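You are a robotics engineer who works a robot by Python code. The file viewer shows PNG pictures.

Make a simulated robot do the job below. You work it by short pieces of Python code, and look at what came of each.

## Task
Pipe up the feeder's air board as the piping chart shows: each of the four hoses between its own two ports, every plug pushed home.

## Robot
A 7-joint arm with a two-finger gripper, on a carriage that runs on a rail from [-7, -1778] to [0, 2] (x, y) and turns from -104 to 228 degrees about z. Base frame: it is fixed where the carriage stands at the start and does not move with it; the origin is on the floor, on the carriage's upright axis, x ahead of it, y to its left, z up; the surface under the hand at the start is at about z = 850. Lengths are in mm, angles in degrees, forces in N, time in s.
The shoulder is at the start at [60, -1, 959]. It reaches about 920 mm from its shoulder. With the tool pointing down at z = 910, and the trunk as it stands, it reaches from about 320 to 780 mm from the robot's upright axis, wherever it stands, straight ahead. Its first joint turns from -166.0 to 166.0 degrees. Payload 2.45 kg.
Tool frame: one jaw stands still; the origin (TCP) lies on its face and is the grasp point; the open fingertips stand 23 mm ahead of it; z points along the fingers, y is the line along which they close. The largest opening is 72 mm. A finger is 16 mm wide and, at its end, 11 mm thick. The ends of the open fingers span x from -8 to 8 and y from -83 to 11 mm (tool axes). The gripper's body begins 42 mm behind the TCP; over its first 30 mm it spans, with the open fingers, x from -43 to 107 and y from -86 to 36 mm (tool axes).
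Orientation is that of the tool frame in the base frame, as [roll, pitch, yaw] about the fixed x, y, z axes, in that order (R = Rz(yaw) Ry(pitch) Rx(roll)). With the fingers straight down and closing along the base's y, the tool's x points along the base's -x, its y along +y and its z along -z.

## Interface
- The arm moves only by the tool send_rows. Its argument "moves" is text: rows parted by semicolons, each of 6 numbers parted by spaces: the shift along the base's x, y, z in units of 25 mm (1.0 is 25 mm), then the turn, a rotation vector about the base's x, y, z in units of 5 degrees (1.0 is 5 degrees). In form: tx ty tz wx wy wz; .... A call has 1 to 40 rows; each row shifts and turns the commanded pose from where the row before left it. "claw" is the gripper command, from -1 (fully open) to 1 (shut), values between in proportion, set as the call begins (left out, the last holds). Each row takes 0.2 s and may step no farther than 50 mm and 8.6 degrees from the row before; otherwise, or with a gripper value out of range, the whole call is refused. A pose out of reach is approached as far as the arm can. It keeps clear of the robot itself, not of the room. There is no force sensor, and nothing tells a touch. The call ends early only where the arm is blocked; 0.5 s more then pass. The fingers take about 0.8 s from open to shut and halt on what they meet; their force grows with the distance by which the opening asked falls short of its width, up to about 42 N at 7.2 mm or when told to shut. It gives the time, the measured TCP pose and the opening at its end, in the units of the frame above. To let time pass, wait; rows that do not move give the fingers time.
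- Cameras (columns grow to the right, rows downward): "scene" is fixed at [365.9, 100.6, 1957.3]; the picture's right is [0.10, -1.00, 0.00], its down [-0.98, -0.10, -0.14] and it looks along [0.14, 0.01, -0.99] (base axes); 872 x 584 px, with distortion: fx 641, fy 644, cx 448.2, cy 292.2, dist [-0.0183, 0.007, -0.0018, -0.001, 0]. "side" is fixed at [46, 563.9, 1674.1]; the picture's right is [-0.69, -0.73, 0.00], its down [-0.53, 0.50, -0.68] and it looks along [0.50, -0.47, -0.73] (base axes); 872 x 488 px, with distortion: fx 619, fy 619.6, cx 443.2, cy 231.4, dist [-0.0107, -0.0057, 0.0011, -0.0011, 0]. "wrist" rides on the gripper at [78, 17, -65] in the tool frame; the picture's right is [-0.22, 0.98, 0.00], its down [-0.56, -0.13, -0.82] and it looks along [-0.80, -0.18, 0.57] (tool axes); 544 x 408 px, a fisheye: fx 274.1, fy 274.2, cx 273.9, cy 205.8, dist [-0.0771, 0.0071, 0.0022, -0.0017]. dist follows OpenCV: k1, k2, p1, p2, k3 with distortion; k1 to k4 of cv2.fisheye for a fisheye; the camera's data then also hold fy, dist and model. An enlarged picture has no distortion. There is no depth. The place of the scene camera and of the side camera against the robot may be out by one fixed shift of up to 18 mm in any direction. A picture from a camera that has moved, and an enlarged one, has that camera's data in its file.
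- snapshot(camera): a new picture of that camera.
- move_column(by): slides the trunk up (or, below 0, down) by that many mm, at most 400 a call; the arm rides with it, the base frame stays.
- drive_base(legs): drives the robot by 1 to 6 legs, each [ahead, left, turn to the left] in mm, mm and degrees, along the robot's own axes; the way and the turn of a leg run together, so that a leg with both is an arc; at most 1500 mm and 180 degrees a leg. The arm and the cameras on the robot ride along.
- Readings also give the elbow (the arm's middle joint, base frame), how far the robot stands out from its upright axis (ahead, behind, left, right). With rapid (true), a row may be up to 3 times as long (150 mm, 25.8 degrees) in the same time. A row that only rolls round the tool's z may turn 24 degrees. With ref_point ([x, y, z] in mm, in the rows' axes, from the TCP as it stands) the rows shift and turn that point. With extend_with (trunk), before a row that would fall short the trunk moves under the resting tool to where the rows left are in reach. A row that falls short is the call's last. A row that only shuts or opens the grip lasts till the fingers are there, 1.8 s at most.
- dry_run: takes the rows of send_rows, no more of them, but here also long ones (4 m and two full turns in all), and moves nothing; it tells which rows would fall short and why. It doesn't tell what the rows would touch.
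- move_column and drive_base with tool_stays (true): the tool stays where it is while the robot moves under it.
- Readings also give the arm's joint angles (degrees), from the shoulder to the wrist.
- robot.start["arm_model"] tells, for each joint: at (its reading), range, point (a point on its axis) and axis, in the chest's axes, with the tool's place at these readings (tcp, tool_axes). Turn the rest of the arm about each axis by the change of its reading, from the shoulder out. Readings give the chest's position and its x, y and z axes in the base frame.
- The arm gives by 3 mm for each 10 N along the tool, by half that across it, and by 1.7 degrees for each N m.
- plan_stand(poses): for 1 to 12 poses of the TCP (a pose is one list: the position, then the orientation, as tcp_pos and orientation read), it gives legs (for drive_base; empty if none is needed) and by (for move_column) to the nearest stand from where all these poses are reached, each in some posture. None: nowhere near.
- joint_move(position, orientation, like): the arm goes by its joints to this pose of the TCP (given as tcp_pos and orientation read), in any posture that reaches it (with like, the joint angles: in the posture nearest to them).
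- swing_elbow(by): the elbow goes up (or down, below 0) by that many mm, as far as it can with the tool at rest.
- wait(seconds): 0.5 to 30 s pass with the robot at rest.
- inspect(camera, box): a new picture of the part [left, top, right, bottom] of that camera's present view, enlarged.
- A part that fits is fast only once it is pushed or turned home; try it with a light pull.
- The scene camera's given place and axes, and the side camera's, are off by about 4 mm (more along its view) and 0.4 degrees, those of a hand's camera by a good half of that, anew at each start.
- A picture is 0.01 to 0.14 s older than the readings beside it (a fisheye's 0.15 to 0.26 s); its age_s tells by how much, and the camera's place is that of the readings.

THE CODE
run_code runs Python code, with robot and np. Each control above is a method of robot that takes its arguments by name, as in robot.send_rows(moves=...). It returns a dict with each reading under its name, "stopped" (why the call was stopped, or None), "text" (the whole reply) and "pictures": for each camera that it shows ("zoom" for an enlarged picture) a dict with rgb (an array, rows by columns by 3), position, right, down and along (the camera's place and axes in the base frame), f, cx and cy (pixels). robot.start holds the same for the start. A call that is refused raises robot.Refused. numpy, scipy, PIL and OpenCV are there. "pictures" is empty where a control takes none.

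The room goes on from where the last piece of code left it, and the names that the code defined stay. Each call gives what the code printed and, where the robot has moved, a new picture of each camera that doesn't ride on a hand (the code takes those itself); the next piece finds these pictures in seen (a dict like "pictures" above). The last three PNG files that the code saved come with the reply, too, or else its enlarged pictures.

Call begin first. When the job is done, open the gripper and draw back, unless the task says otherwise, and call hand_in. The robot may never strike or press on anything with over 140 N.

Request:
begin()

```text
The code runs in /workdir/runs/start0.
clock: 0.0
tcp_pos: [413.4, -209.9, 1160.3]
orientation: [179.9, 0.0, -180.0]
opening: 71.9
joint angles: [23.6, 6.6, -7.9, 93.0, -28.3, 96.4, -60.8]
elbow: [134.9, -39.8, 1354.7]
trunk travel left (down, up): [-442.0, 148.0]
robot x, y, heading: [0.1, 0.9, 0.1]
stands out: [476.0, 228.0, 226.0, 1988.0]
chest position: [-0.9, -1.3, 958.3]
chest axes: [[1.0, 0.0, 0.0], [0.0, 1.0, 0.0], [0.0, 0.0, 1.0]]
at 0 s; pictures: scene, side
```

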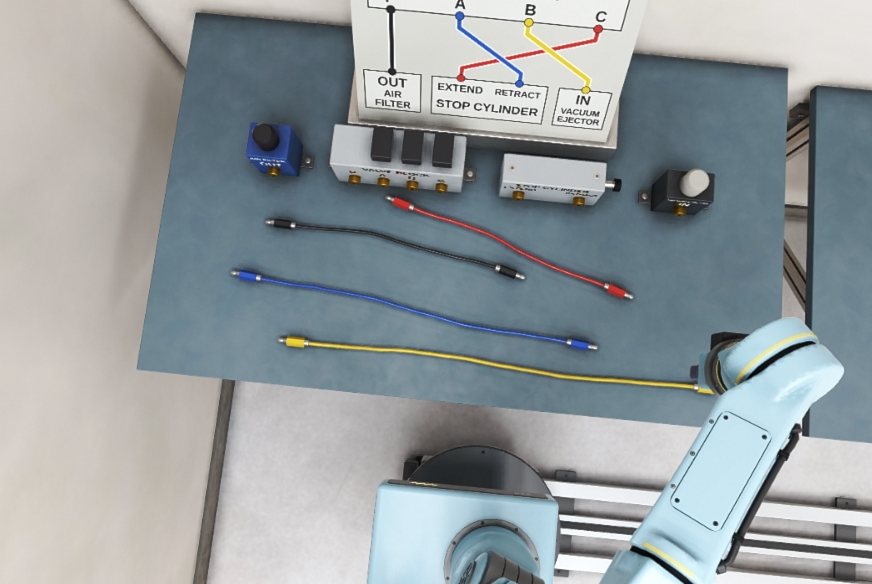

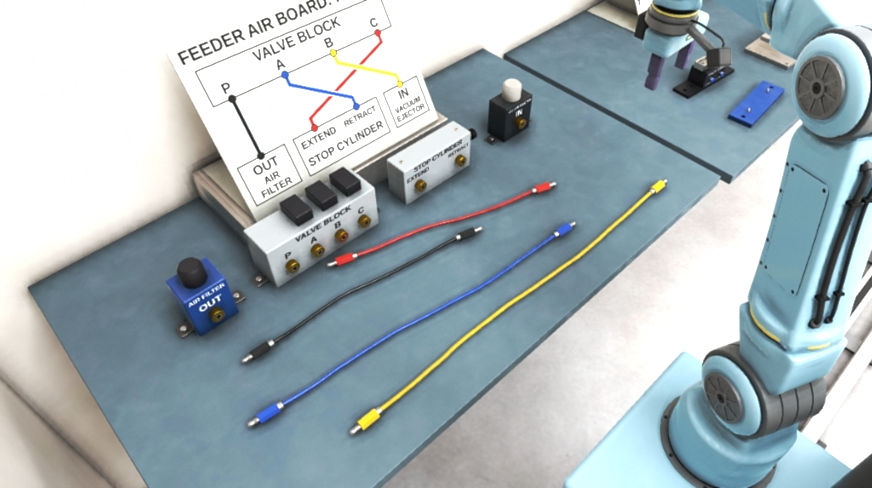

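```python
print(robot.start.keys())
for k,v in robot.start.items():
    if k not in('pictures',): print(k, v)
for c,p in robot.start['pictures'].items():
    print(c,{k:v for k,v in p.items() if k!='rgb'})
r=robot.inspect(camera='side',box=[150,0,460,240])
r=robot.inspect(camera='side',box=[140,160,400,350])
r=robot.inspect(camera='side',box=[360,60,600,240])
print(r['text'])
```

```text
dict_keys(['stopped', 'text', 'clock', 'tcp_pos', 'orientation', 'opening', 'joint angles', 'elbow', 'trunk travel left (down, up)', 'robot x, y, heading', 'stands out', 'chest position', 'chest axes', 'pictures', 'arm_model'])
stopped None
text clock: 0.0
tcp_pos: [413.4, -209.9, 1160.3]
orientation: [179.9, 0.0, -180.0]
opening: 71.9
joint angles: [23.6, 6.6, -7.9, 93.0, -28.3, 96.4, -60.8]
elbow: [134.9, -39.8, 1354.7]
trunk travel left (down, up): [-442.0, 148.0]
robot x, y, heading: [0.1, 0.9, 0.1]
stands out: [476.0, 228.0, 226.0, 1988.0]
chest position: [-0.9, -1.3, 958.3]
chest axes: [[1.0, 0.0, 0.0], [0.0, 1.0, 0.0], [0.0, 0.0, 1.0]]
clock 0.0
tcp_pos [413.4, -209.9, 1160.3]
orientation [179.9, 0.0, -180.0]
opening 71.9
joint angles [23.6, 6.6, -7.9, 93.0, -28.3, 96.4, -60.8]
elbow [134.9, -39.8, 1354.7]
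trunk travel left (down, up) [-442.0, 148.0]
robot x, y, heading [0.1, 0.9, 0.1]
stands out [476.0, 228.0, 226.0, 1988.0]
chest position [-0.9, -1.3, 958.3]
chest axes [[1.0, 0.0, 0.0], [0.0, 1.0, 0.0], [0.0, 0.0, 1.0]]
arm_model {'at': [23.63, 6.6, -7.92, 93.01, -28.29, 96.44, -60.85], 'range': [[-164.0, 164.0], [-84.0, 118.0], [-147.0, 147.0], [2.0, 147.0], [-164.0, 164.0], [-164.0, 164.0], [-172.0, 172.0]], 'point': [[60.0, 0.0, -168.4], [60.0, 0.0, 0.0], [72.8, -5.6, 121.0], [135.1, -38.6, 398.8], [227.9, -95.1, 419.4], [413.0, -209.1, 382.8], [413.0, -209.1, 312.8]], 'axis': [[0.0, 0.0, -1.0], [0.4008, 0.9162, 0.0], [0.1053, -0.046, 0.9934], [0.5223, 0.8526, -0.0158], [0.8395, -0.5174, -0.1659], [0.7567, 0.4214, -0.4998], [0.0004, 0.0002, -1.0]], 'slides': [False, False, False, False, False, False, False], 'tcp': [413.0, -209.1, 201.2], 'tool_axes': [[-1.0, 0.0007, -0.0004], [0.0007, 1.0, 0.0002], [0.0004, 0.0002, -1.0]]}
scene {'position': array([ 365.9,  100.6, 1957.3]), 'right': array([ 0.097 , -0.9953,  0.    ]), 'down': array([-0.9849, -0.096 , -0.1442]), 'along': array([ 0.1435,  0.014 , -0.9896]), 'f': 641.0, 'cx': 448.2, 'cy': 292.2, 'fy': 644.0, 'dist': array([-0.0183,  0.007 , -0.0018, -0.001 ,  0.    ]), 'model': 'radial', 'age_s': 0.035}
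wrist {'position': array([ 335.9, -191.7, 1224.6]), 'right': array([2.192e-01, 9.757e-01, 2.000e-04]), 'down': array([ 0.5595, -0.1259,  0.8192]), 'along': array([ 0.7994, -0.1795, -0.5734]), 'f': 274.1, 'cx': 273.9, 'cy': 205.8, 'fy': 274.2, 'dist': array([-0.0771,  0.0071,  0.0022, -0.0017]), 'model': 'fisheye', 'age_s': 0.234}
side {'position': array([  46. ,  563.9, 1674.1]), 'right': array([-0.6884, -0.7253,  0.    ]), 'down': array([-0.5296,  0.5027, -0.6833]), 'along': array([ 0.4956, -0.4704, -0.7302]), 'f': 619.0, 'cx': 443.2, 'cy': 231.4, 'fy': 619.6, 'dist': array([-0.0107, -0.0057,  0.0011, -0.0011,  0.    ]), 'model': 'radial', 'age_s': 0.049}
2.70 times; it has an f, cx and cy of its own
at 0 s; pictures: 002_zoom.png, 003_zoom.png, 004_zoom.png
```

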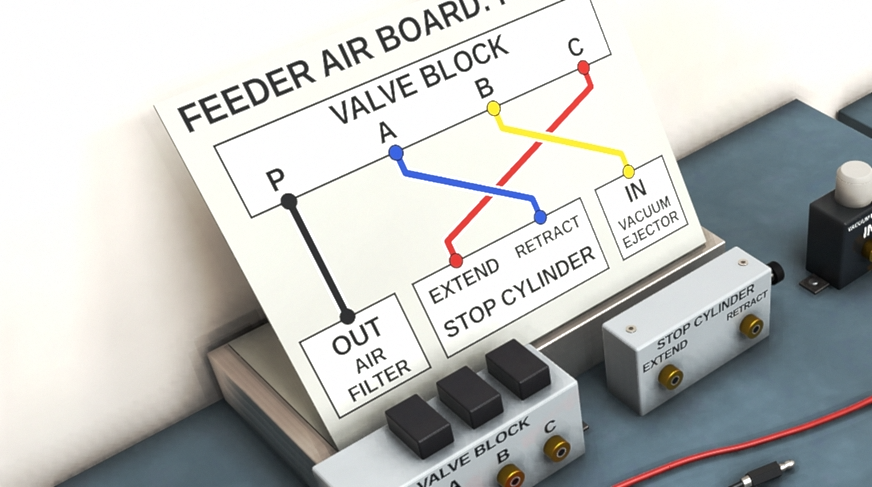

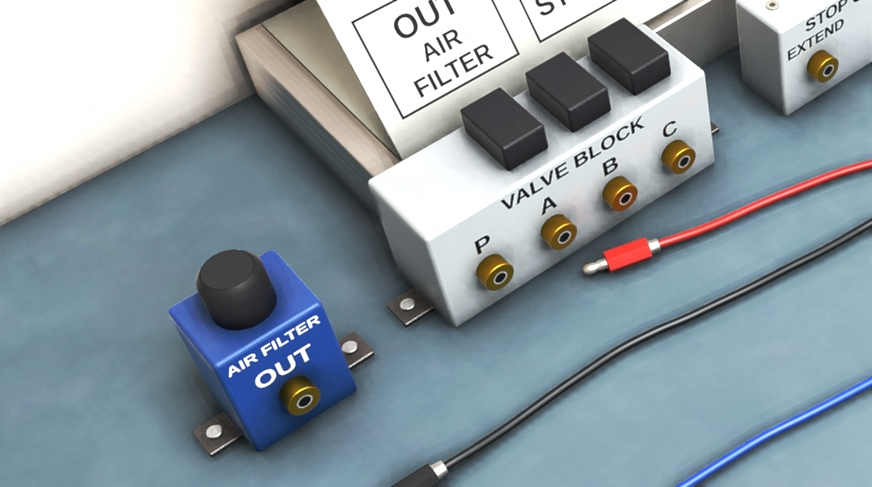

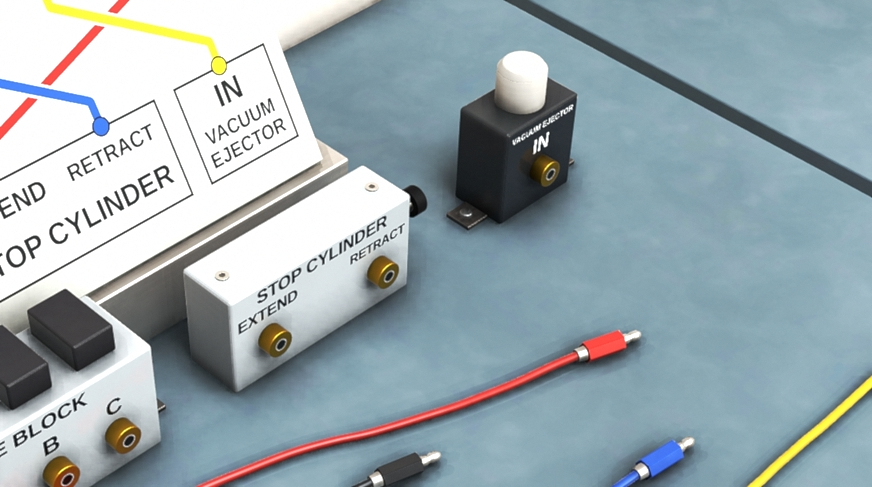

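```python
Z={}
Z['s1']=robot.inspect(camera='scene',box=[230,110,490,284])['pictures']['zoom']
Z['s2']=robot.inspect(camera='scene',box=[480,140,740,314])['pictures']['zoom']
Z['s3']=robot.inspect(camera='scene',box=[210,200,430,360])['pictures']['zoom']
for k,p in Z.items(): print(k,{k:v for k,v in p.items() if k!='rgb'},p['rgb'].shape)
```

```text
s1 {'position': array([ 365.9,  100.6, 1957.3]), 'right': array([ 0.097 , -0.9953,  0.    ]), 'down': array([-0.9849, -0.096 , -0.1442]), 'along': array([ 0.1435,  0.014 , -0.9896]), 'f': 2147.5, 'cx': 731.7, 'cy': 609.0, 'age_s': 0.035} (583, 872, 3)
s2 {'position': array([ 365.9,  100.6, 1957.3]), 'right': array([ 0.097 , -0.9953,  0.    ]), 'down': array([-0.9849, -0.096 , -0.1442]), 'along': array([ 0.1435,  0.014 , -0.9896]), 'f': 2137.8, 'cx': -106.2, 'cy': 508.1, 'age_s': 0.035} (583, 872, 3)
s3 {'position': array([ 365.9,  100.6, 1957.3]), 'right': array([ 0.097 , -0.9953,  0.    ]), 'down': array([-0.9849, -0.096 , -0.1442]), 'along': array([ 0.1435,  0.014 , -0.9896]), 'f': 2344.1, 'cx': 905.6, 'cy': 335.3, 'age_s': 0.035} (583, 872, 3)
at 0 s; pictures: 005_zoom.png, 006_zoom.png, 007_zoom.png
```

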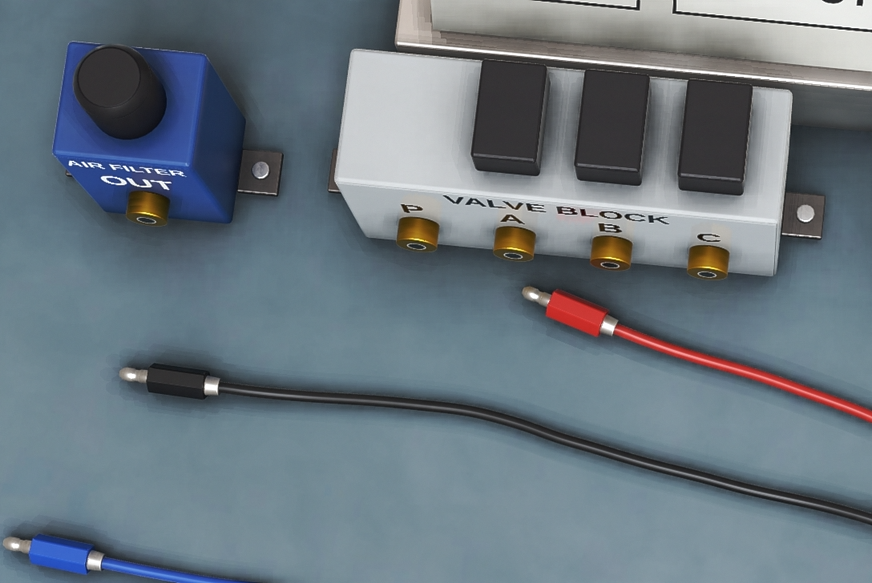

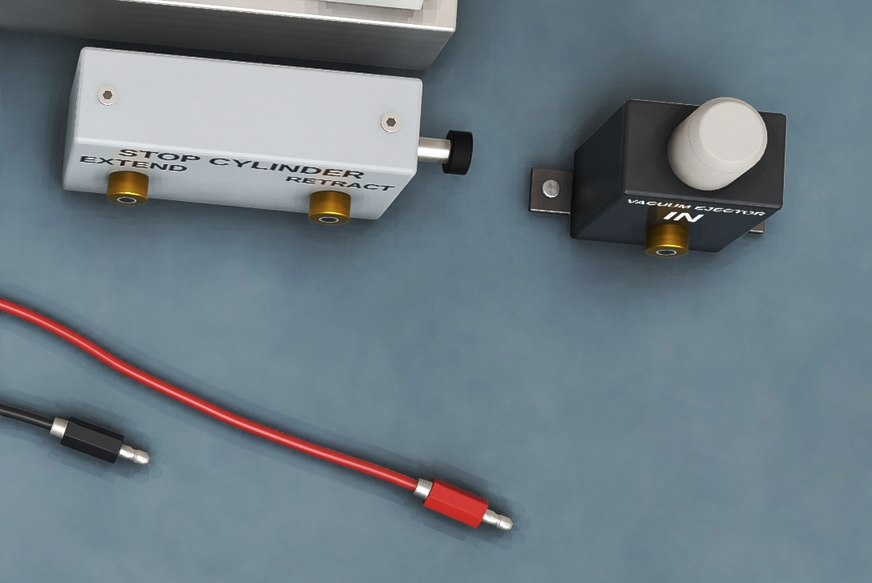

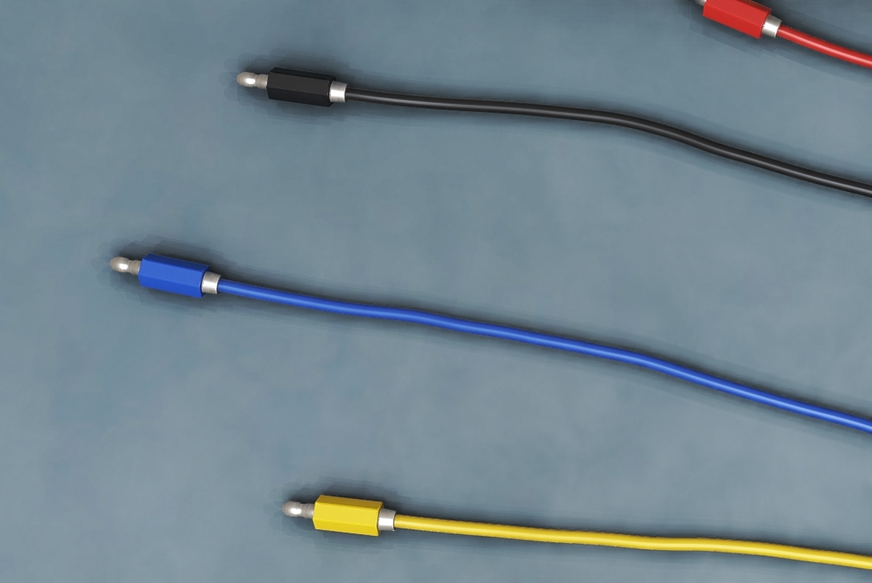

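```python
import cv2
from PIL import Image, ImageDraw
from scipy.spatial.transform import Rotation as Rot
np.set_printoptions(precision=2,suppress=True,linewidth=150)
def camR(p): return np.array([p['right'],p['down'],p['along']],float)
def Kof(p): return np.array([[p['f'],0,p['cx']],[0,p.get('fy',p['f']),p['cy']],[0,0,1.]])
def ray(p,uv):
    uv=np.array(uv,float).reshape(1,1,2); K=Kof(p)
    m=p.get('model')
    if m=='fisheye': n=cv2.fisheye.undistortPoints(uv,K,np.array(p['dist'],float)).ravel()
    elif m=='radial': n=cv2.undistortPoints(uv,K,np.array(p['dist'],float)).ravel()
    else: n=(uv.ravel()-K[:2,2])/np.diag(K)[:2]
    d=camR(p).T@np.array([n[0],n[1],1.]); return np.array(p['position'],float),d/np.linalg.norm(d)
def proj(p,X):
    X=np.array(X,float).reshape(-1,3); c=(X-p['position'])@camR(p).T; K=Kof(p); m=p.get('model')
    if m=='fisheye': return cv2.fisheye.projectPoints(c.reshape(-1,1,3),np.zeros(3),np.zeros(3),K,np.array(p['dist'],float))[0].reshape(-1,2)
    if m=='radial': return cv2.projectPoints(c,np.zeros(3),np.zeros(3),K,np.array(p['dist'],float))[0].reshape(-1,2)
    return c[:,:2]/c[:,2:]*np.diag(K)[:2]+K[:2,2]
def tri(rays):
    A=np.zeros((3,3));b=np.zeros(3)
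    for o,d in rays:
        M=np.eye(3)-np.outer(d,d);A+=M;b+=M@o
    X=np.linalg.solve(A,b)
    return X,[float(np.linalg.norm((np.eye(3)-np.outer(d,d))@(X-o))) for o,d in rays]
def onz(p,uv,z):
    o,d=ray(p,uv); return o+d*(z-o[2])/d[2]
Z['d1']=robot.inspect(camera='side',box=[140,160,400,350])['pictures']['zoom']
Z['d2']=robot.inspect(camera='side',box=[360,60,600,240])['pictures']['zoom']
pairs={'OUT':(('s1',(146,220)),('d1',(305,402))),'P':(('s1',(417,247)),('d1',(500,277))),'A':(('s1',(513,256)),('d1',(565,237))),
'B':(('s1',(610,266)),('d1',(625,198))),'C':(('s1',(707,275)),('d1',(684,160))),
'EXT':(('s2',(126,200)),('d2',(280,344))),'RET':(('s2',(328,220)),('d2',(388,276))),'IN':(('s2',(666,252)),('d2',(549,174))),
'redLtip':(('s1',(523,292)),('d1',(584,270))),'redRtip':(('s2',(512,526)),('d2',(641,333))),'blkRtip':(('s2',(149,460)),('d2',(440,456))),
'vbTL':(('s1',(336,178)),('d1',(427,240))),'vbTR':(('s1',(782,222)),('d1',(704,72))),'vbBL':(('s1',(366,238)),('d1',(455,326))),
'cylTL':(('s2',(73,139)),('d2',(226,308))),'cylTR':(('s2',(415,174)),('d2',(410,196))),'filtTL':(('s1',(53,155)),('d1',(216,366))),'ejTL':(('s2',(623,193)),('d2',(505,139))),
'solC':(('s1',(679,172)),('d1',(637,73)))}
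for k,v in pairs.items():
    print(k,*tri([ray(Z[a],uv) for a,uv in v]))
```

```text
OUT [691.46 434.24 886.91] [3.5528233117236767, 3.5528233117236807]
P [690.6  293.42 888.47] [2.9243337625149595, 2.9243337625149457]
A [690.11 243.29 888.69] [3.462640732984417, 3.4626407329843167]
B [689.92 193.39 889.16] [2.9170075515495615, 2.9170075515495997]
C [689.45 143.14 890.49] [3.065343853629041, 3.065343853628827]
EXT [689.47  10.33 890.05] [3.0372185105890734, 3.037218510589155]
RET [688.91 -93.85 890.29] [2.9892394017815076, 2.989239401781572]
IN [ 688.9  -267.61  890.22] [2.9228440668424236, 2.9228440668423277]
redLtip [679.8  239.82 860.88] [3.20780679406786, 3.2078067940679045]
redRtip [ 543.38 -205.28  861.32] [3.796424447127074, 3.796424447127169]
blkRtip [560.52 -15.98 857.56] [3.6560509304289304, 3.656050930428971]
vbTL [705.44 327.3  939.53] [3.824887914793118, 3.8248879147929937]
vbTR [705.2  107.24 939.14] [2.797964233028199, 2.797964233028187]
vbBL [702.99 326.97 855.5 ] [2.939493594937813, 2.9394935949377508]
cylTL [705.31  42.74 932.63] [2.7747542749974623, 2.7747542749971665]
cylTR [ 701.78 -126.64  937.39] [3.3081933452895624, 3.308193345289658]
filtTL [703.5  467.36 941.96] [3.060374958263435, 3.060374958263435]
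ejTL [ 703.93 -230.01  933.55] [2.5729962255284464, 2.5729962255282453]
solC [714.49 156.9  964.76] [5.463959776565978, 5.463959776566169]
at 0 s; pictures: 008_zoom.png, 009_zoom.png
```

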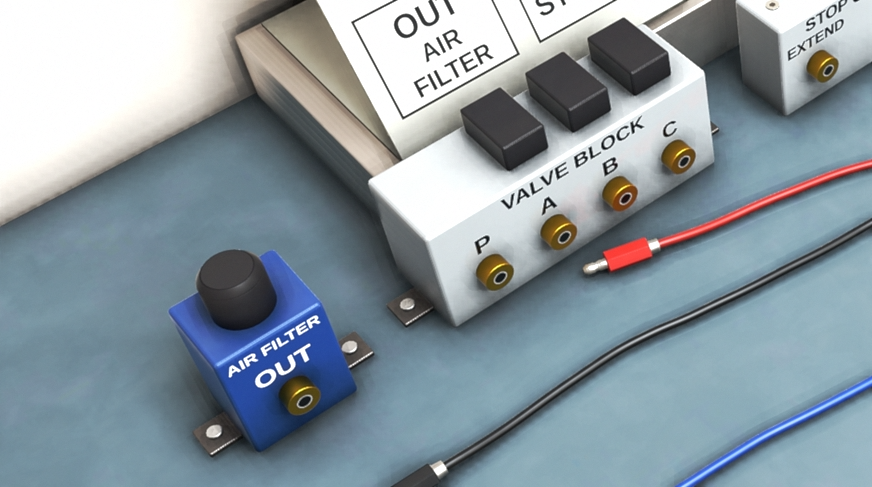

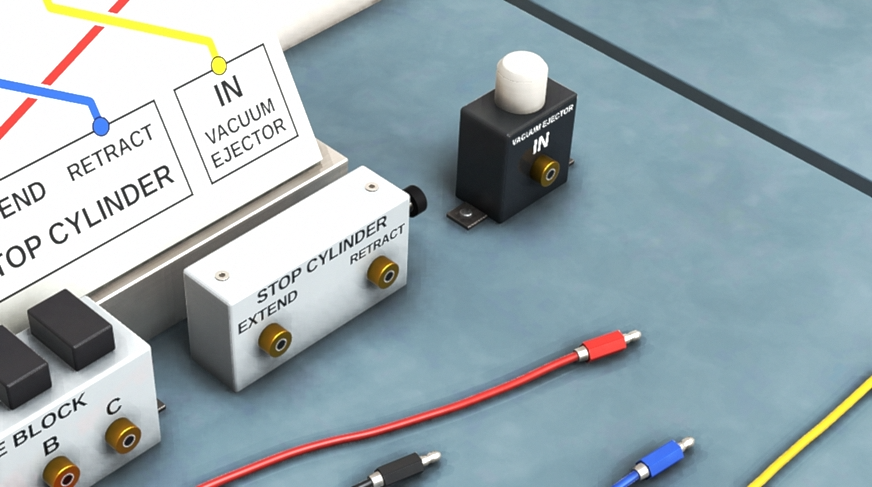

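```python
def save(p,name,s=1):
    im=Image.fromarray(p['rgb'] if isinstance(p,dict) else p)
    if s!=1: im=im.resize((int(im.width*s),int(im.height*s)),Image.LANCZOS)
    im.save(name)
g=robot.inspect(camera='side',box=[600,0,800,120])['pictures']['zoom']; save(g,'a.png')
r=robot.snapshot(camera='wrist'); print(r['text']); print(r.keys())
w=r['pictures']['wrist']; save(w,'b.png',2)
```

```text
taken
dict_keys(['stopped', 'text', 'taken', 'pictures'])
at 0 s; pictures: a.png, b.png
```

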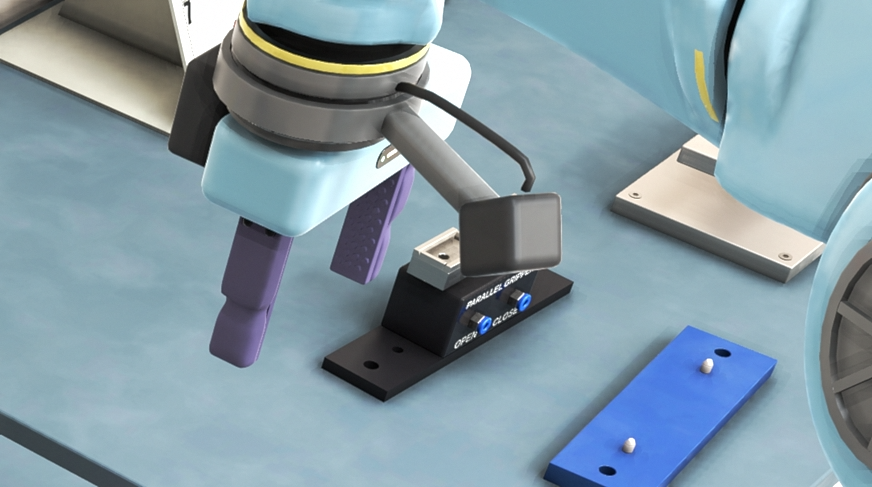

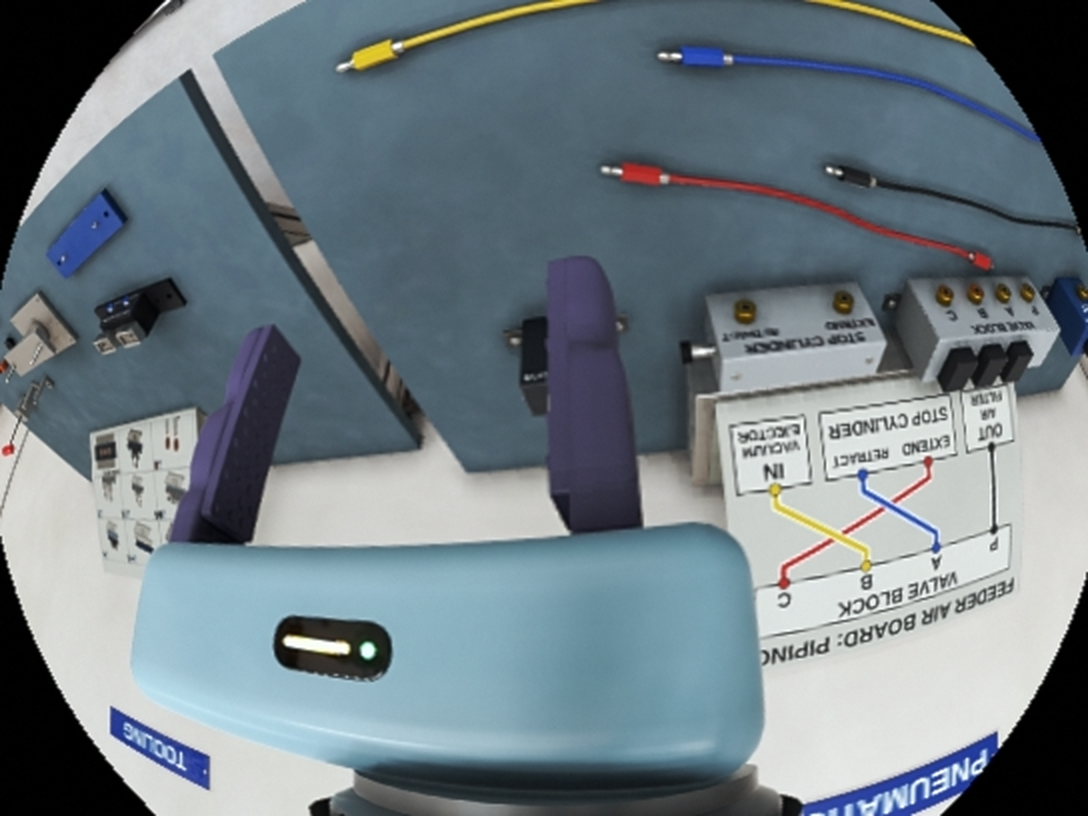

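```python
S={'r':robot.start}
def Rt(psi,th,roll=0):
    p,t=np.radians([psi,th]); d=np.array([np.cos(p),np.sin(p),0]); k=np.array([0,0,1.])
    z=d*np.sin(t)-k*np.cos(t); x=-d*np.cos(t)-k*np.sin(t); y=np.cross(z,x)
    R=np.column_stack([x,y,z])
    return Rot.from_rotvec(d*np.radians(roll)).as_matrix()@R
def pose(r=None):
    r=r or S['r']; return np.array(r['tcp_pos'],float),Rot.from_euler('xyz',r['orientation'],degrees=True).as_matrix()
def eul(R): return list(Rot.from_matrix(R).as_euler('xyz',degrees=True))
CMD={'p':pose()[0],'R':pose()[1]}
def mkrows(wps,step=25,astep=5,p0=None,R0=None):
    p=CMD['p'] if p0 is None else p0; R=CMD['R'] if R0 is None else R0; rows=[]
    for q,Q in wps:
        q=np.array(q,float); dp=q-p; rv=np.degrees(Rot.from_matrix(Q@R.T).as_rotvec())
        n=max(1,int(np.ceil(max(np.linalg.norm(dp)/step,np.linalg.norm(rv)/astep)-1e-6)))
        rows+=[np.r_[dp/n/25,rv/n/5]]*n; p,R=q,Q
    return rows,p,R
def txt(rows): return '; '.join(' '.join('%.5f'%v for v in r) for r in rows)
def report(r=None):
    r=r or S['r']; p,R=pose(r)
    print('t',r['clock'],'tcp',p,'err',p-CMD['p'],'rerr',np.degrees(Rot.from_matrix(R@CMD['R'].T).as_rotvec()),'open',r['opening'],'j',r['joint angles'],'stop',r['stopped'])
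def go(wps,step=25,astep=5,claw=None,quiet=False,**kw):
    rows,p,R=mkrows(wps,step,astep)
    for i in range(0,len(rows),40):
        a=dict(moves=txt(rows[i:i+40]),**kw)
        if claw is not None: a['claw']=claw
        r=robot.send_rows(**a); S['r']=r
        if r['stopped']:
            print('STOPPED',r['text']); CMD['p'],CMD['R']=pose(r); return False
    CMD['p'],CMD['R']=p,R
    if not quiet: report()
    return True
def clawv(op): return 1-2*op/72
def grip(op,n=4):
    S['r']=robot.send_rows(moves='; '.join(['0 0 0 0 0 0']*n),claw=clawv(op)); report()
def dry(wps):
    rows,_,_=mkrows(wps,1e4,170); return robot.dry_run(moves=txt(rows))['text']
for y in (441,300,-260):
    print(y,dry([((560,y,1000),Rt(0,20)),((675,y,900),Rt(0,20))]))
print(dry([((620,420,1000),Rt(90,20)),((620,420,875),Rt(90,20))]))
print(dry([((530,470,1000),Rt(90,20)),((530,470,875),Rt(90,20))]))
print(dry([((400,-350,1000),Rt(-90,20)),((400,-350,875),Rt(-90,20))]))
print(dry([((560,0,1000),Rt(-105,20)),((560,0,875),Rt(-105,20))]))
```

```text
441 every row is in reach
300 every row is in reach
-260 every row is in reach
every row is in reach
every row is in reach
every row is in reach
every row is in reach
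at 0 s; pictures: scene, side
```

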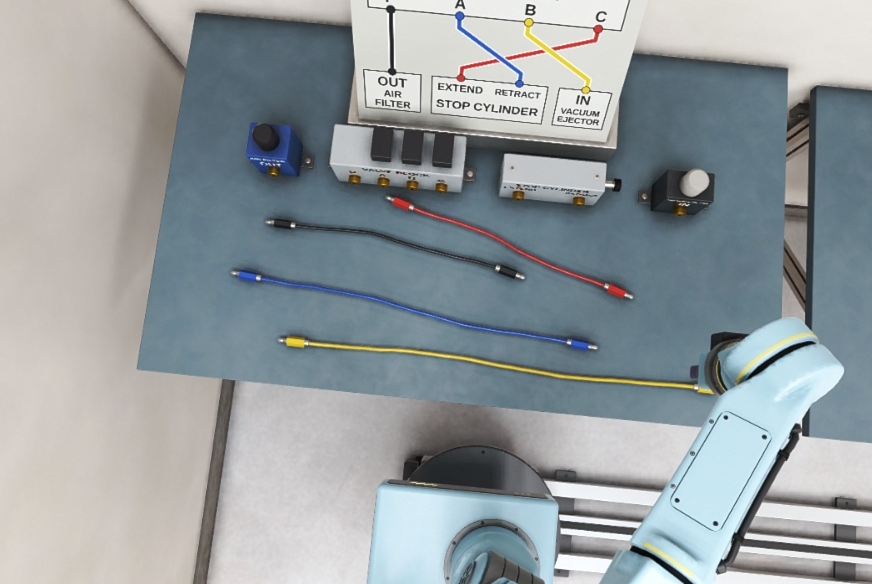

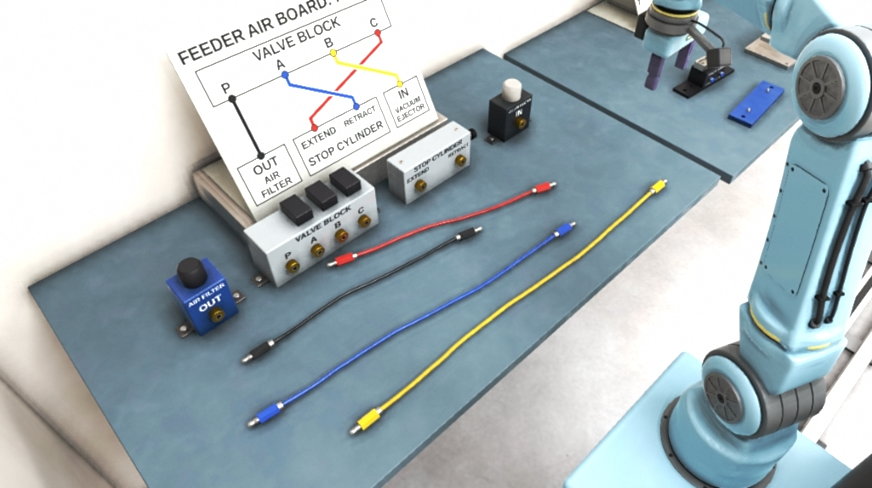

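```python
V=[]
def wsnap():
    p=robot.snapshot(camera='wrist')['pictures']['wrist']; p['tcp'],p['R']=pose(); return p
def zoomat(cam,X,half,base=None):
    base=base or (wsnap() if cam=='wrist' else robot.start['pictures'][cam])
    u,v=proj(base,X)[0]; H,W=base['rgb'].shape[:2]; hv=half*H/W
    u=min(max(u,half),W-half); v=min(max(v,hv),H-hv)
    p=robot.inspect(camera=cam,box=[int(u-half),int(v-hv),int(u+half),int(v+hv)])['pictures']['zoom']; p['tcp'],p['R']=pose(); return p
go([((500,-240,1050),Rt(0,15)),((620,-240,940),Rt(0,15))])
w=wsnap(); save(w,'a.png',2); print({k:v for k,v in w.items() if k!='rgb'})
z=zoomat('wrist',(689,-267,888),60,w); save(z,'b.png'); print({k:v for k,v in z.items() if k!='rgb'},z['rgb'].shape)
```

```text
t 3.0 tcp [ 617.9 -239.5  940. ] err [-2.1  0.5  0. ] rerr [-0.1  -0.1   0.07] open 71.9 j [21.8, 36.7, -5.1, 86.7, 0.2, 50.9, -47.6] stop None
{'position': array([ 526.4, -221.9,  983.3]), 'right': array([0.21, 0.98, 0.05]), 'down': array([ 0.33, -0.12,  0.94]), 'along': array([ 0.92, -0.18, -0.34]), 'f': 274.1, 'cx': 273.9, 'cy': 205.8, 'fy': 274.2, 'dist': array([-0.08,  0.01,  0.  , -0.  ]), 'model': 'fisheye', 'age_s': 0.237, 'tcp': array([ 617.9, -239.5,  940. ]), 'R': array([[-0.97, -0.  ,  0.26],
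       [-0.  ,  1.  , -0.  ],
       [-0.26, -0.  , -0.97]])}
{'position': array([ 526.4, -221.9,  983.3]), 'right': array([0.21, 0.98, 0.05]), 'down': array([ 0.33, -0.12,  0.94]), 'along': array([ 0.92, -0.18, -0.34]), 'f': 1153.3, 'cx': 375.0, 'cy': 472.5, 'age_s': 0.237, 'tcp': array([ 617.9, -239.5,  940. ]), 'R': array([[-0.97, -0.  ,  0.26],
       [-0.  ,  1.  , -0.  ],
       [-0.26, -0.  , -0.97]])} (544, 544, 3)
at 3 s; pictures: scene, side, a.png, b.png
```

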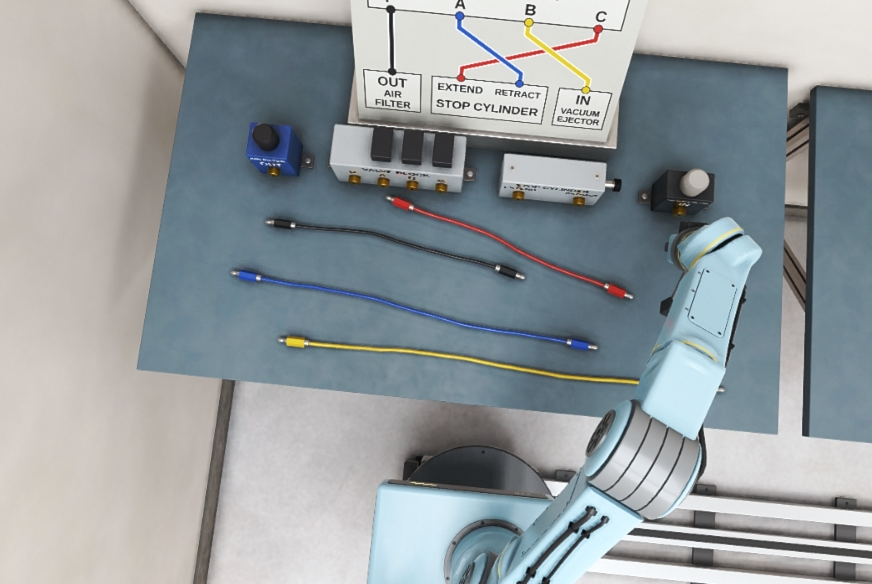

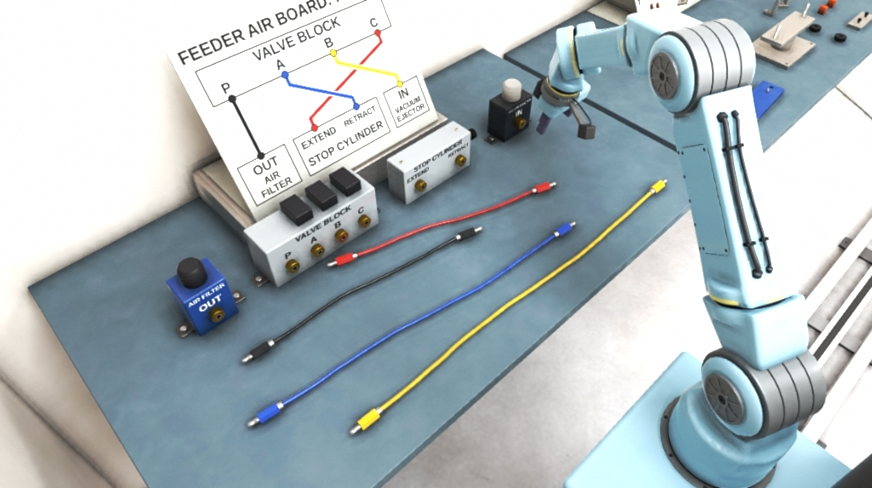

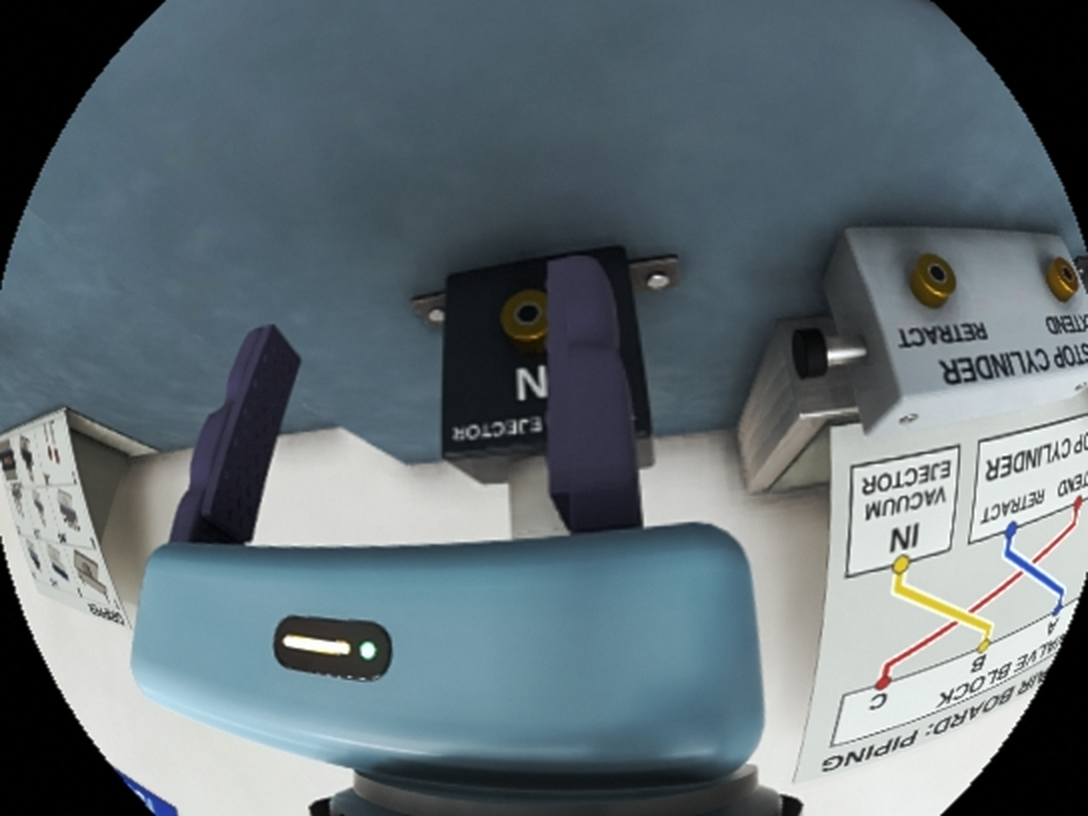

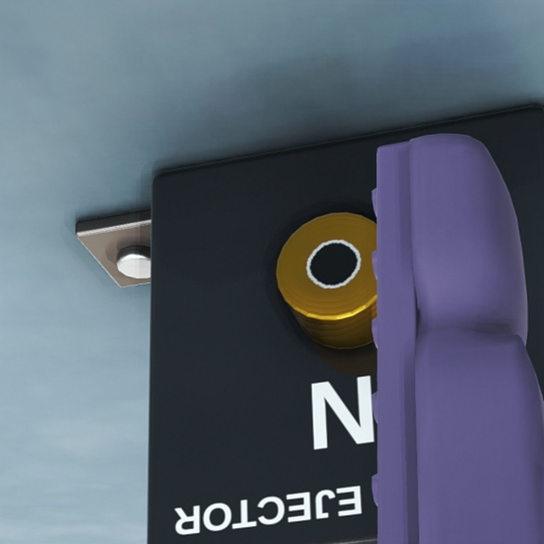

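```python
from scipy import ndimage as ndi
PORT={'OUT':[691,434,887],'P':[690.6,293,888],'A':[690,243,888],'B':[690,193,888],'C':[689.5,143,888],'EXT':[689.5,10,888],'RET':[689,-94,888],'IN':[689,-267.6,888]}
PORT={k:np.array(v,float) for k,v in PORT.items()}
def findring(p,X):
    rgb=p['rgb'].astype(int); R_,G,B=rgb[...,0],rgb[...,1],rgb[...,2]
    gold=(R_>B*1.7+10)&(G>B*1.3+5)&(R_>=G)
    gold=ndi.binary_opening(gold,iterations=1)
    holes=ndi.binary_fill_holes(gold)&~gold
    lab,n=ndi.label(holes); best=None; uv=proj(p,X)[0]
    dist=np.linalg.norm(X-p['position']); s=p['f']/dist
    for i in range(1,n+1):
        m=lab==i; a=m.sum()
        if a<0.25*np.pi*(4.5*s)**2 or a>3*np.pi*(4.5*s)**2: continue
        c=np.array(ndi.center_of_mass(m))[::-1]
        cnt=cv2.findContours(m.astype(np.uint8),cv2.RETR_EXTERNAL,cv2.CHAIN_APPROX_NONE)[0][0]
        e=cv2.fitEllipse(cnt); fill=a/(np.pi*e[1][0]*e[1][1]/4)
        dd=np.linalg.norm(c-uv)/s
        if dd<24 and 0.9<fill<1.15 and (best is None or dd<best[0]): best=(dd,c,e)
    return best
OBS=[]
def survey():
    S['r']=robot.wait(seconds=0.5)
    w=wsnap(); got=[]
    for k,X in PORT.items():
        u,v=proj(w,X)[0]; dv=X-w['position']; dist=np.linalg.norm(dv)
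        if dist>330 or not(50<u<494 and 45<v<265) or dv[0]/dist<0.5: continue
        z=zoomat('wrist',X,45,w); b=findring(z,X)
        if b: OBS.append((k,z,b[1],b[2])); got.append((k,round(b[0],1)))
    report(); print(got)
for p,psi,th in [((620,-215,940),0,15),((620,-230,920),0,5),((620,-300,930),30,15),((620,-170,930),-30,15),((620,-130,930),0,20),((620,-60,930),0,15),((640,-60,990),0,0),((620,40,930),0,15)]:
    go([(p,Rt(psi,th))],quiet=True); survey()
save(OBS[-1][1],'a.png')
```

```text
t 4.3 tcp [ 617.9 -213.4  940.2] err [-2.1  1.6  0.2] rerr [-0.1  -0.1   0.07] open 71.9 j [19.1, 35.3, -5.4, 89.2, 0.3, 49.2, -44.7] stop None
[('RET', np.float64(5.4)), ('IN', np.float64(8.5))]
t 5.7 tcp [ 620.7 -229.3  918.8] err [ 0.7  0.7 -1.2] rerr [-0.2   0.   -0.12] open 71.9 j [17.7, 41.1, -8.4, 81.2, -7.8, 62.9, -45.9] stop None
[('RET', np.float64(5.2)), ('IN', np.float64(9.1))]
t 7.9 tcp [ 618.4 -300.   929.3] err [-1.6  0.  -0.7] rerr [-0.07 -0.27 -0.25] open 71.9 j [35.6, 43.6, 6.5, 75.3, -6.4, 63.5, -83.9] stop None
[('RET', np.float64(3.6))]
t 11.3 tcp [ 620.  -170.4  929.1] err [ 0.  -0.4 -0.9] rerr [-0.1  -0.17 -0.1 ] open 71.9 j [2.0, 35.6, -20.5, 93.6, 2.1, 44.7, -8.4] stop None
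[('RET', np.float64(8.5)), ('IN', np.float64(8.3))]
t 13.6 tcp [ 620.  -130.9  931.2] err [ 0.  -0.9  1.2] rerr [-0.19 -0.   -0.07] open 71.9 j [11.9, 31.5, -3.7, 99.5, 4.5, 35.1, -34.2] stop None
[('EXT', np.float64(4.0)), ('RET', np.float64(6.1))]
t 15.1 tcp [621.2 -60.4 929. ] err [ 1.2 -0.4 -1. ] rerr [-0.48 -0.2  -0.13] open 71.9 j [0.8, 31.8, -8.0, 98.6, -0.7, 40.7, -24.8] stop None
[('EXT', np.float64(5.7)), ('RET', np.float64(8.2)), ('IN', np.float64(15.4))]
t 16.7 tcp [640.  -58.6 989.8] err [ 0.   1.4 -0.2] rerr [-0.2 -0.2 -0.1] open 71.9 j [-0.4, 36.3, -10.3, 77.4, -15.8, 78.6, -32.7] stop None
[('EXT', np.float64(6.4)), ('RET', np.float64(8.1))]
t 18.7 tcp [618.5  40.1 930.8] err [-1.5  0.1  0.8] rerr [-0.29  0.1   0.12] open 71.9 j [-12.9, 31.3, -11.7, 99.5, -2.2, 40.6, -12.9] stop None
[('B', np.float64(2.8)), ('C', np.float64(4.2)), ('EXT', np.float64(7.8))]
at 19 s; pictures: scene, side, a.png
```

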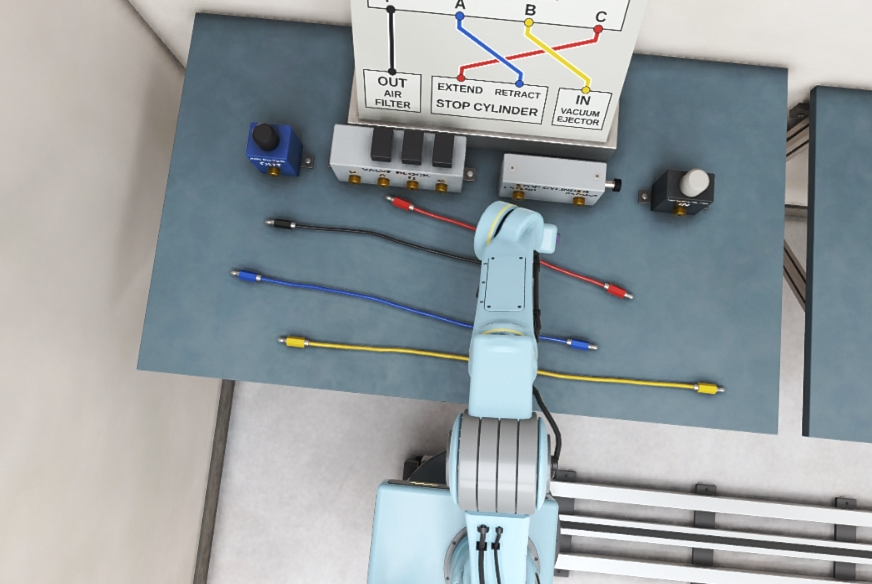

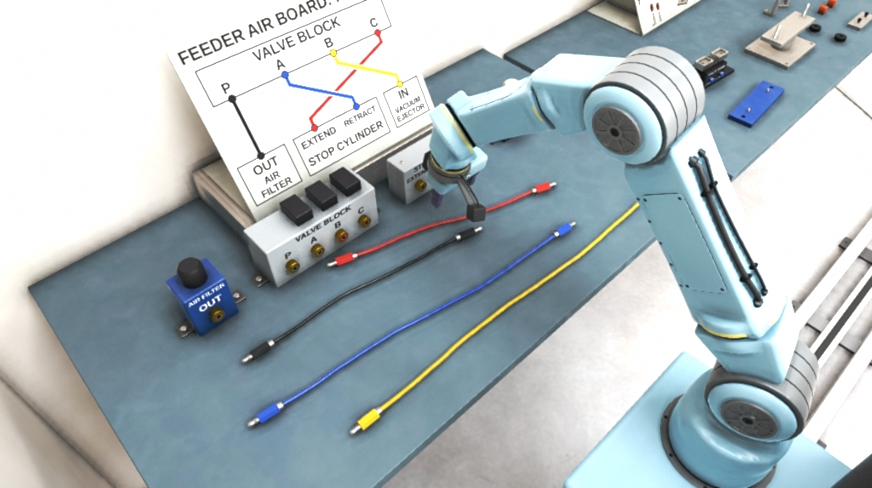

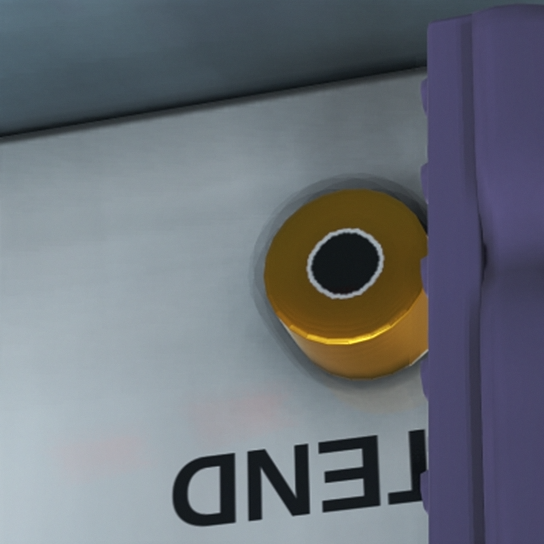

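```python
for p,psi,th in [((620,90,930),30,15),((620,175,935),0,15),((640,225,990),0,0),((620,275,925),0,15),((620,270,935),-30,15),((620,330,930),0,20),((620,380,930),25,15),((630,470,925),0,15),((635,470,970),0,5),((620,400,930),0,15)]:
    go([(p,Rt(psi,th))],quiet=True); survey()
from scipy.optimize import least_squares
names=list(PORT)
def corr(p,h):
    q=dict(p); Rc=camR(p).T
    q['position']=np.array(p['position'])+Rc@h[:3]
    R2=Rc@Rot.from_rotvec(np.radians(h[3:6])).as_matrix()
    q['right'],q['down'],q['along']=R2.T; return q
def res(x,prior=True):
    h=x[:6]; P=x[6:].reshape(-1,3); out=[]
    for k,z,uv,e in OBS:
        X=P[names.index(k)]; q=corr(z,h)
        out+=list((proj(q,X)[0]-uv)/z['f']*((X-q['position'])@q['along']))
    if prior: out+=list(h[:3]/2.5*0.4)+list(h[3:]/0.25*0.4)
    return np.array(out)
sol=least_squares(res,np.r_[np.zeros(6),np.array([PORT[k] for k in names]).ravel()],loss='soft_l1',f_scale=0.7)
H=sol.x[:6]; print(H); print(sol.x[6:].reshape(-1,3)); rr=res(sol.x,False).reshape(-1,2); print(rr.std(0))
for o,r_ in zip(OBS,rr): print(o[0],o[1]['tcp'],r_)
print(np.sqrt(np.diag(np.linalg.inv(sol.jac.T@sol.jac)))*0.4)
```

```text
t 20.8 tcp [618.3  88.3 928.8] err [-1.7 -1.7 -1.2] rerr [-0.13  0.04 -0.13] open 71.9 j [-5.6, 32.2, 2.5, 97.4, -4.1, 42.7, -38.5] stop None
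[('P', np.float64(2.2)), ('A', np.float64(2.4)), ('B', np.float64(3.7)), ('C', np.float64(4.9))]
t 22.9 tcp [620.3 175.1 934.9] err [ 0.3  0.1 -0.1] rerr [-0.19  0.   -0.25] open 71.9 j [-28.7, 34.8, -14.4, 92.5, -6.5, 45.8, 2.3] stop None
[('P', np.float64(5.5)), ('A', np.float64(6.0)), ('B', np.float64(6.9)), ('C', np.float64(8.0))]
t 24.6 tcp [640.8 224.2 988.5] err [ 0.8 -0.8 -1.5] rerr [-0.2 -0.1 -0.4] open 71.9 j [-27.5, 42.9, -12.4, 65.4, -16.5, 86.1, -8.9] stop None
[('P', np.float64(6.5)), ('A', np.float64(7.6)), ('B', np.float64(9.0)), ('C', np.float64(10.9))]
t 26.3 tcp [620.7 274.6 924.2] err [ 0.7 -0.4 -0.8] rerr [ 0.1   0.1  -0.17] open 71.9 j [-37.2, 40.8, -14.9, 83.3, -9.1, 50.8, 11.2] stop None
[('OUT', np.float64(1.6)), ('P', np.float64(6.5)), ('A', np.float64(7.8)), ('B', np.float64(9.4))]
t 28.4 tcp [619.4 268.  934.3] err [-0.6 -2.  -0.7] rerr [-0.08  0.05 -0.13] open 71.9 j [-44.8, 43.7, -26.7, 78.9, -9.5, 61.2, 35.9] stop None
[('P', np.float64(8.5)), ('A', np.float64(8.9)), ('B', np.float64(9.4)), ('C', np.float64(10.4))]
t 30.7 tcp [620.1 330.  929.6] err [ 0.1  0.  -0.4] rerr [ 0.  -0.1  0. ] open 71.9 j [-43.7, 43.1, -17.3, 79.2, -11.3, 48.7, 19.0] stop None
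[('OUT', np.float64(1.9)), ('P', np.float64(7.5)), ('A', np.float64(9.6)), ('C', np.float64(14.6))]
t 32.7 tcp [617.4 379.5 930.1] err [-2.6 -0.5  0.1] rerr [-0.22  0.01 -0.15] open 71.9 j [-37.7, 46.7, -5.2, 68.9, -14.1, 58.2, -6.5] stop None
[('OUT', np.float64(4.1)), ('A', np.float64(19.3))]
t 34.7 tcp [630.  468.1 925.1] err [ 0.  -1.9  0.1] rerr [-0.19 -0.2   0.15] open 71.9 j [-46.5, 62.9, -16.0, 36.7, -19.2, 82.7, 15.5] stop None
[('OUT', np.float64(6.3)), ('P', np.float64(13.5)), ('A', np.float64(16.8))]
t 35.9 tcp [631.6 468.  945.3] err [ -3.4  -2.  -24.7] rerr [-0.19 -5.4   0.17] open 71.9 j [-43.3, 69.7, -16.7, 17.1, -23.3, 103.7, 5.9] stop None
[('OUT', np.float64(7.9)), ('P', np.float64(15.3))]
t 37.8 tcp [616.2 399.7 906.1] err [ -3.8  -0.3 -23.9] rerr [ 0.19 -5.3   0.06] open 71.9 j [-45.9, 49.7, -13.3, 69.2, -17.2, 53.3, 26.3] stop None
[('OUT', np.float64(3.9)), ('P', np.float64(8.7)), ('B', np.float64(12.7)), ('C', np.float64(15.5))]
[-2.52  4.58 -4.12  0.02  0.2   0.03]
[[ 693.1   437.54  889.59]
 [ 692.6   298.04  889.4 ]
 [ 692.61  248.33  889.49]
 [ 692.2   198.04  889.2 ]
 [ 692.08  148.09  888.97]
 [ 691.57   14.81  888.87]
 [ 690.84  -89.05  888.58]
 [ 691.   -262.67  888.29]]
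[0.86 0.55]
RET [ 617.9 -213.4  940.2] [-0.54 -0.21]
IN [ 617.9 -213.4  940.2] [ 0.33 -0.1 ]
RET [ 620.7 -229.3  918.8] [0.7  0.24]
IN [ 620.7 -229.3  918.8] [-0.29  0.69]
RET [ 618.4 -300.   929.3] [-0.22  0.2 ]
RET [ 620.  -170.4  929.1] [-0.24 -0.13]
IN [ 620.  -170.4  929.1] [0.45 0.03]
EXT [ 620.  -130.9  931.2] [0.71 0.55]
RET [ 620.  -130.9  931.2] [0.93 0.37]
EXT [621.2 -60.4 929. ] [-0.2  -0.71]
RET [621.2 -60.4 929. ] [-0.26 -1.03]
IN [621.2 -60.4 929. ] [-0.4  -0.68]
EXT [640.  -58.6 989.8] [-0.29  0.78]
RET [640.  -58.6 989.8] [-0.09  0.14]
B [618.5  40.1 930.8] [ 0.37 -0.44]
C [618.5  40.1 930.8] [ 0.4  -0.54]
EXT [618.5  40.1 930.8] [-0.04 -0.4 ]
P [618.3  88.3 928.8] [-0.08 -0.26]
A [618.3  88.3 928.8] [-0.01 -0.19]
B [618.3  88.3 928.8] [-0.18 -0.72]
C [618.3  88.3 928.8] [-0.19 -0.92]
P [620.3 175.1 934.9] [0.12 0.97]
A [620.3 175.1 934.9] [0.57 1.05]
B [620.3 175.1 934.9] [0.39 0.76]
C [620.3 175.1 934.9] [0.46 0.55]
P [640.8 224.2 988.5] [-0.13  0.51]
A [640.8 224.2 988.5] [-0.2   0.71]
B [640.8 224.2 988.5] [-0.95  0.46]
C [640.8 224.2 988.5] [-1.32  0.38]
OUT [620.7 274.6 924.2] [-0.66 -0.11]
P [620.7 274.6 924.2] [ 0.24 -0.52]
A [620.7 274.6 924.2] [ 0.46 -0.46]
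B [620.7 274.6 924.2] [ 0.   -0.76]
P [619.4 268.  934.3] [-0.75 -0.22]
A [619.4 268.  934.3] [-0.64  0.11]
B [619.4 268.  934.3] [-1.37  0.1 ]
C [619.4 268.  934.3] [-1.57  0.16]
OUT [620.1 330.  929.6] [ 0.8  -0.24]
P [620.1 330.  929.6] [ 0.65 -0.33]
A [620.1 330.  929.6] [ 0.77 -0.12]
C [620.1 330.  929.6] [-0.01 -0.4 ]
OUT [617.4 379.5 930.1] [-0.19 -0.02]
A [617.4 379.5 930.1] [-0.67  0.08]
OUT [630.  468.1 925.1] [ 0.12 -0.91]
P [630.  468.1 925.1] [-0.15 -0.99]
A [630.  468.1 925.1] [-0.05 -0.89]
OUT [631.6 468.  945.3] [-1.39  0.61]
P [631.6 468.  945.3] [-1.79  0.48]
OUT [616.2 399.7 906.1] [1.42 0.6 ]
P [616.2 399.7 906.1] [2.25 0.52]
B [616.2 399.7 906.1] [2.29 0.51]
C [616.2 399.7 906.1] [2.39 0.45]
[0.58 1.29 0.48 0.14 0.08 0.05 0.65 0.56 1.16 0.42 0.53 1.13 0.41 0.52 1.15 0.47 0.53 1.15 0.42 0.53 1.17 0.73 0.55 1.21 0.5  0.52 1.13 0.7  0.7
 1.25]
at 38 s; pictures: scene, side, 137_zoom.png, 138_zoom.png, 139_zoom.png
```

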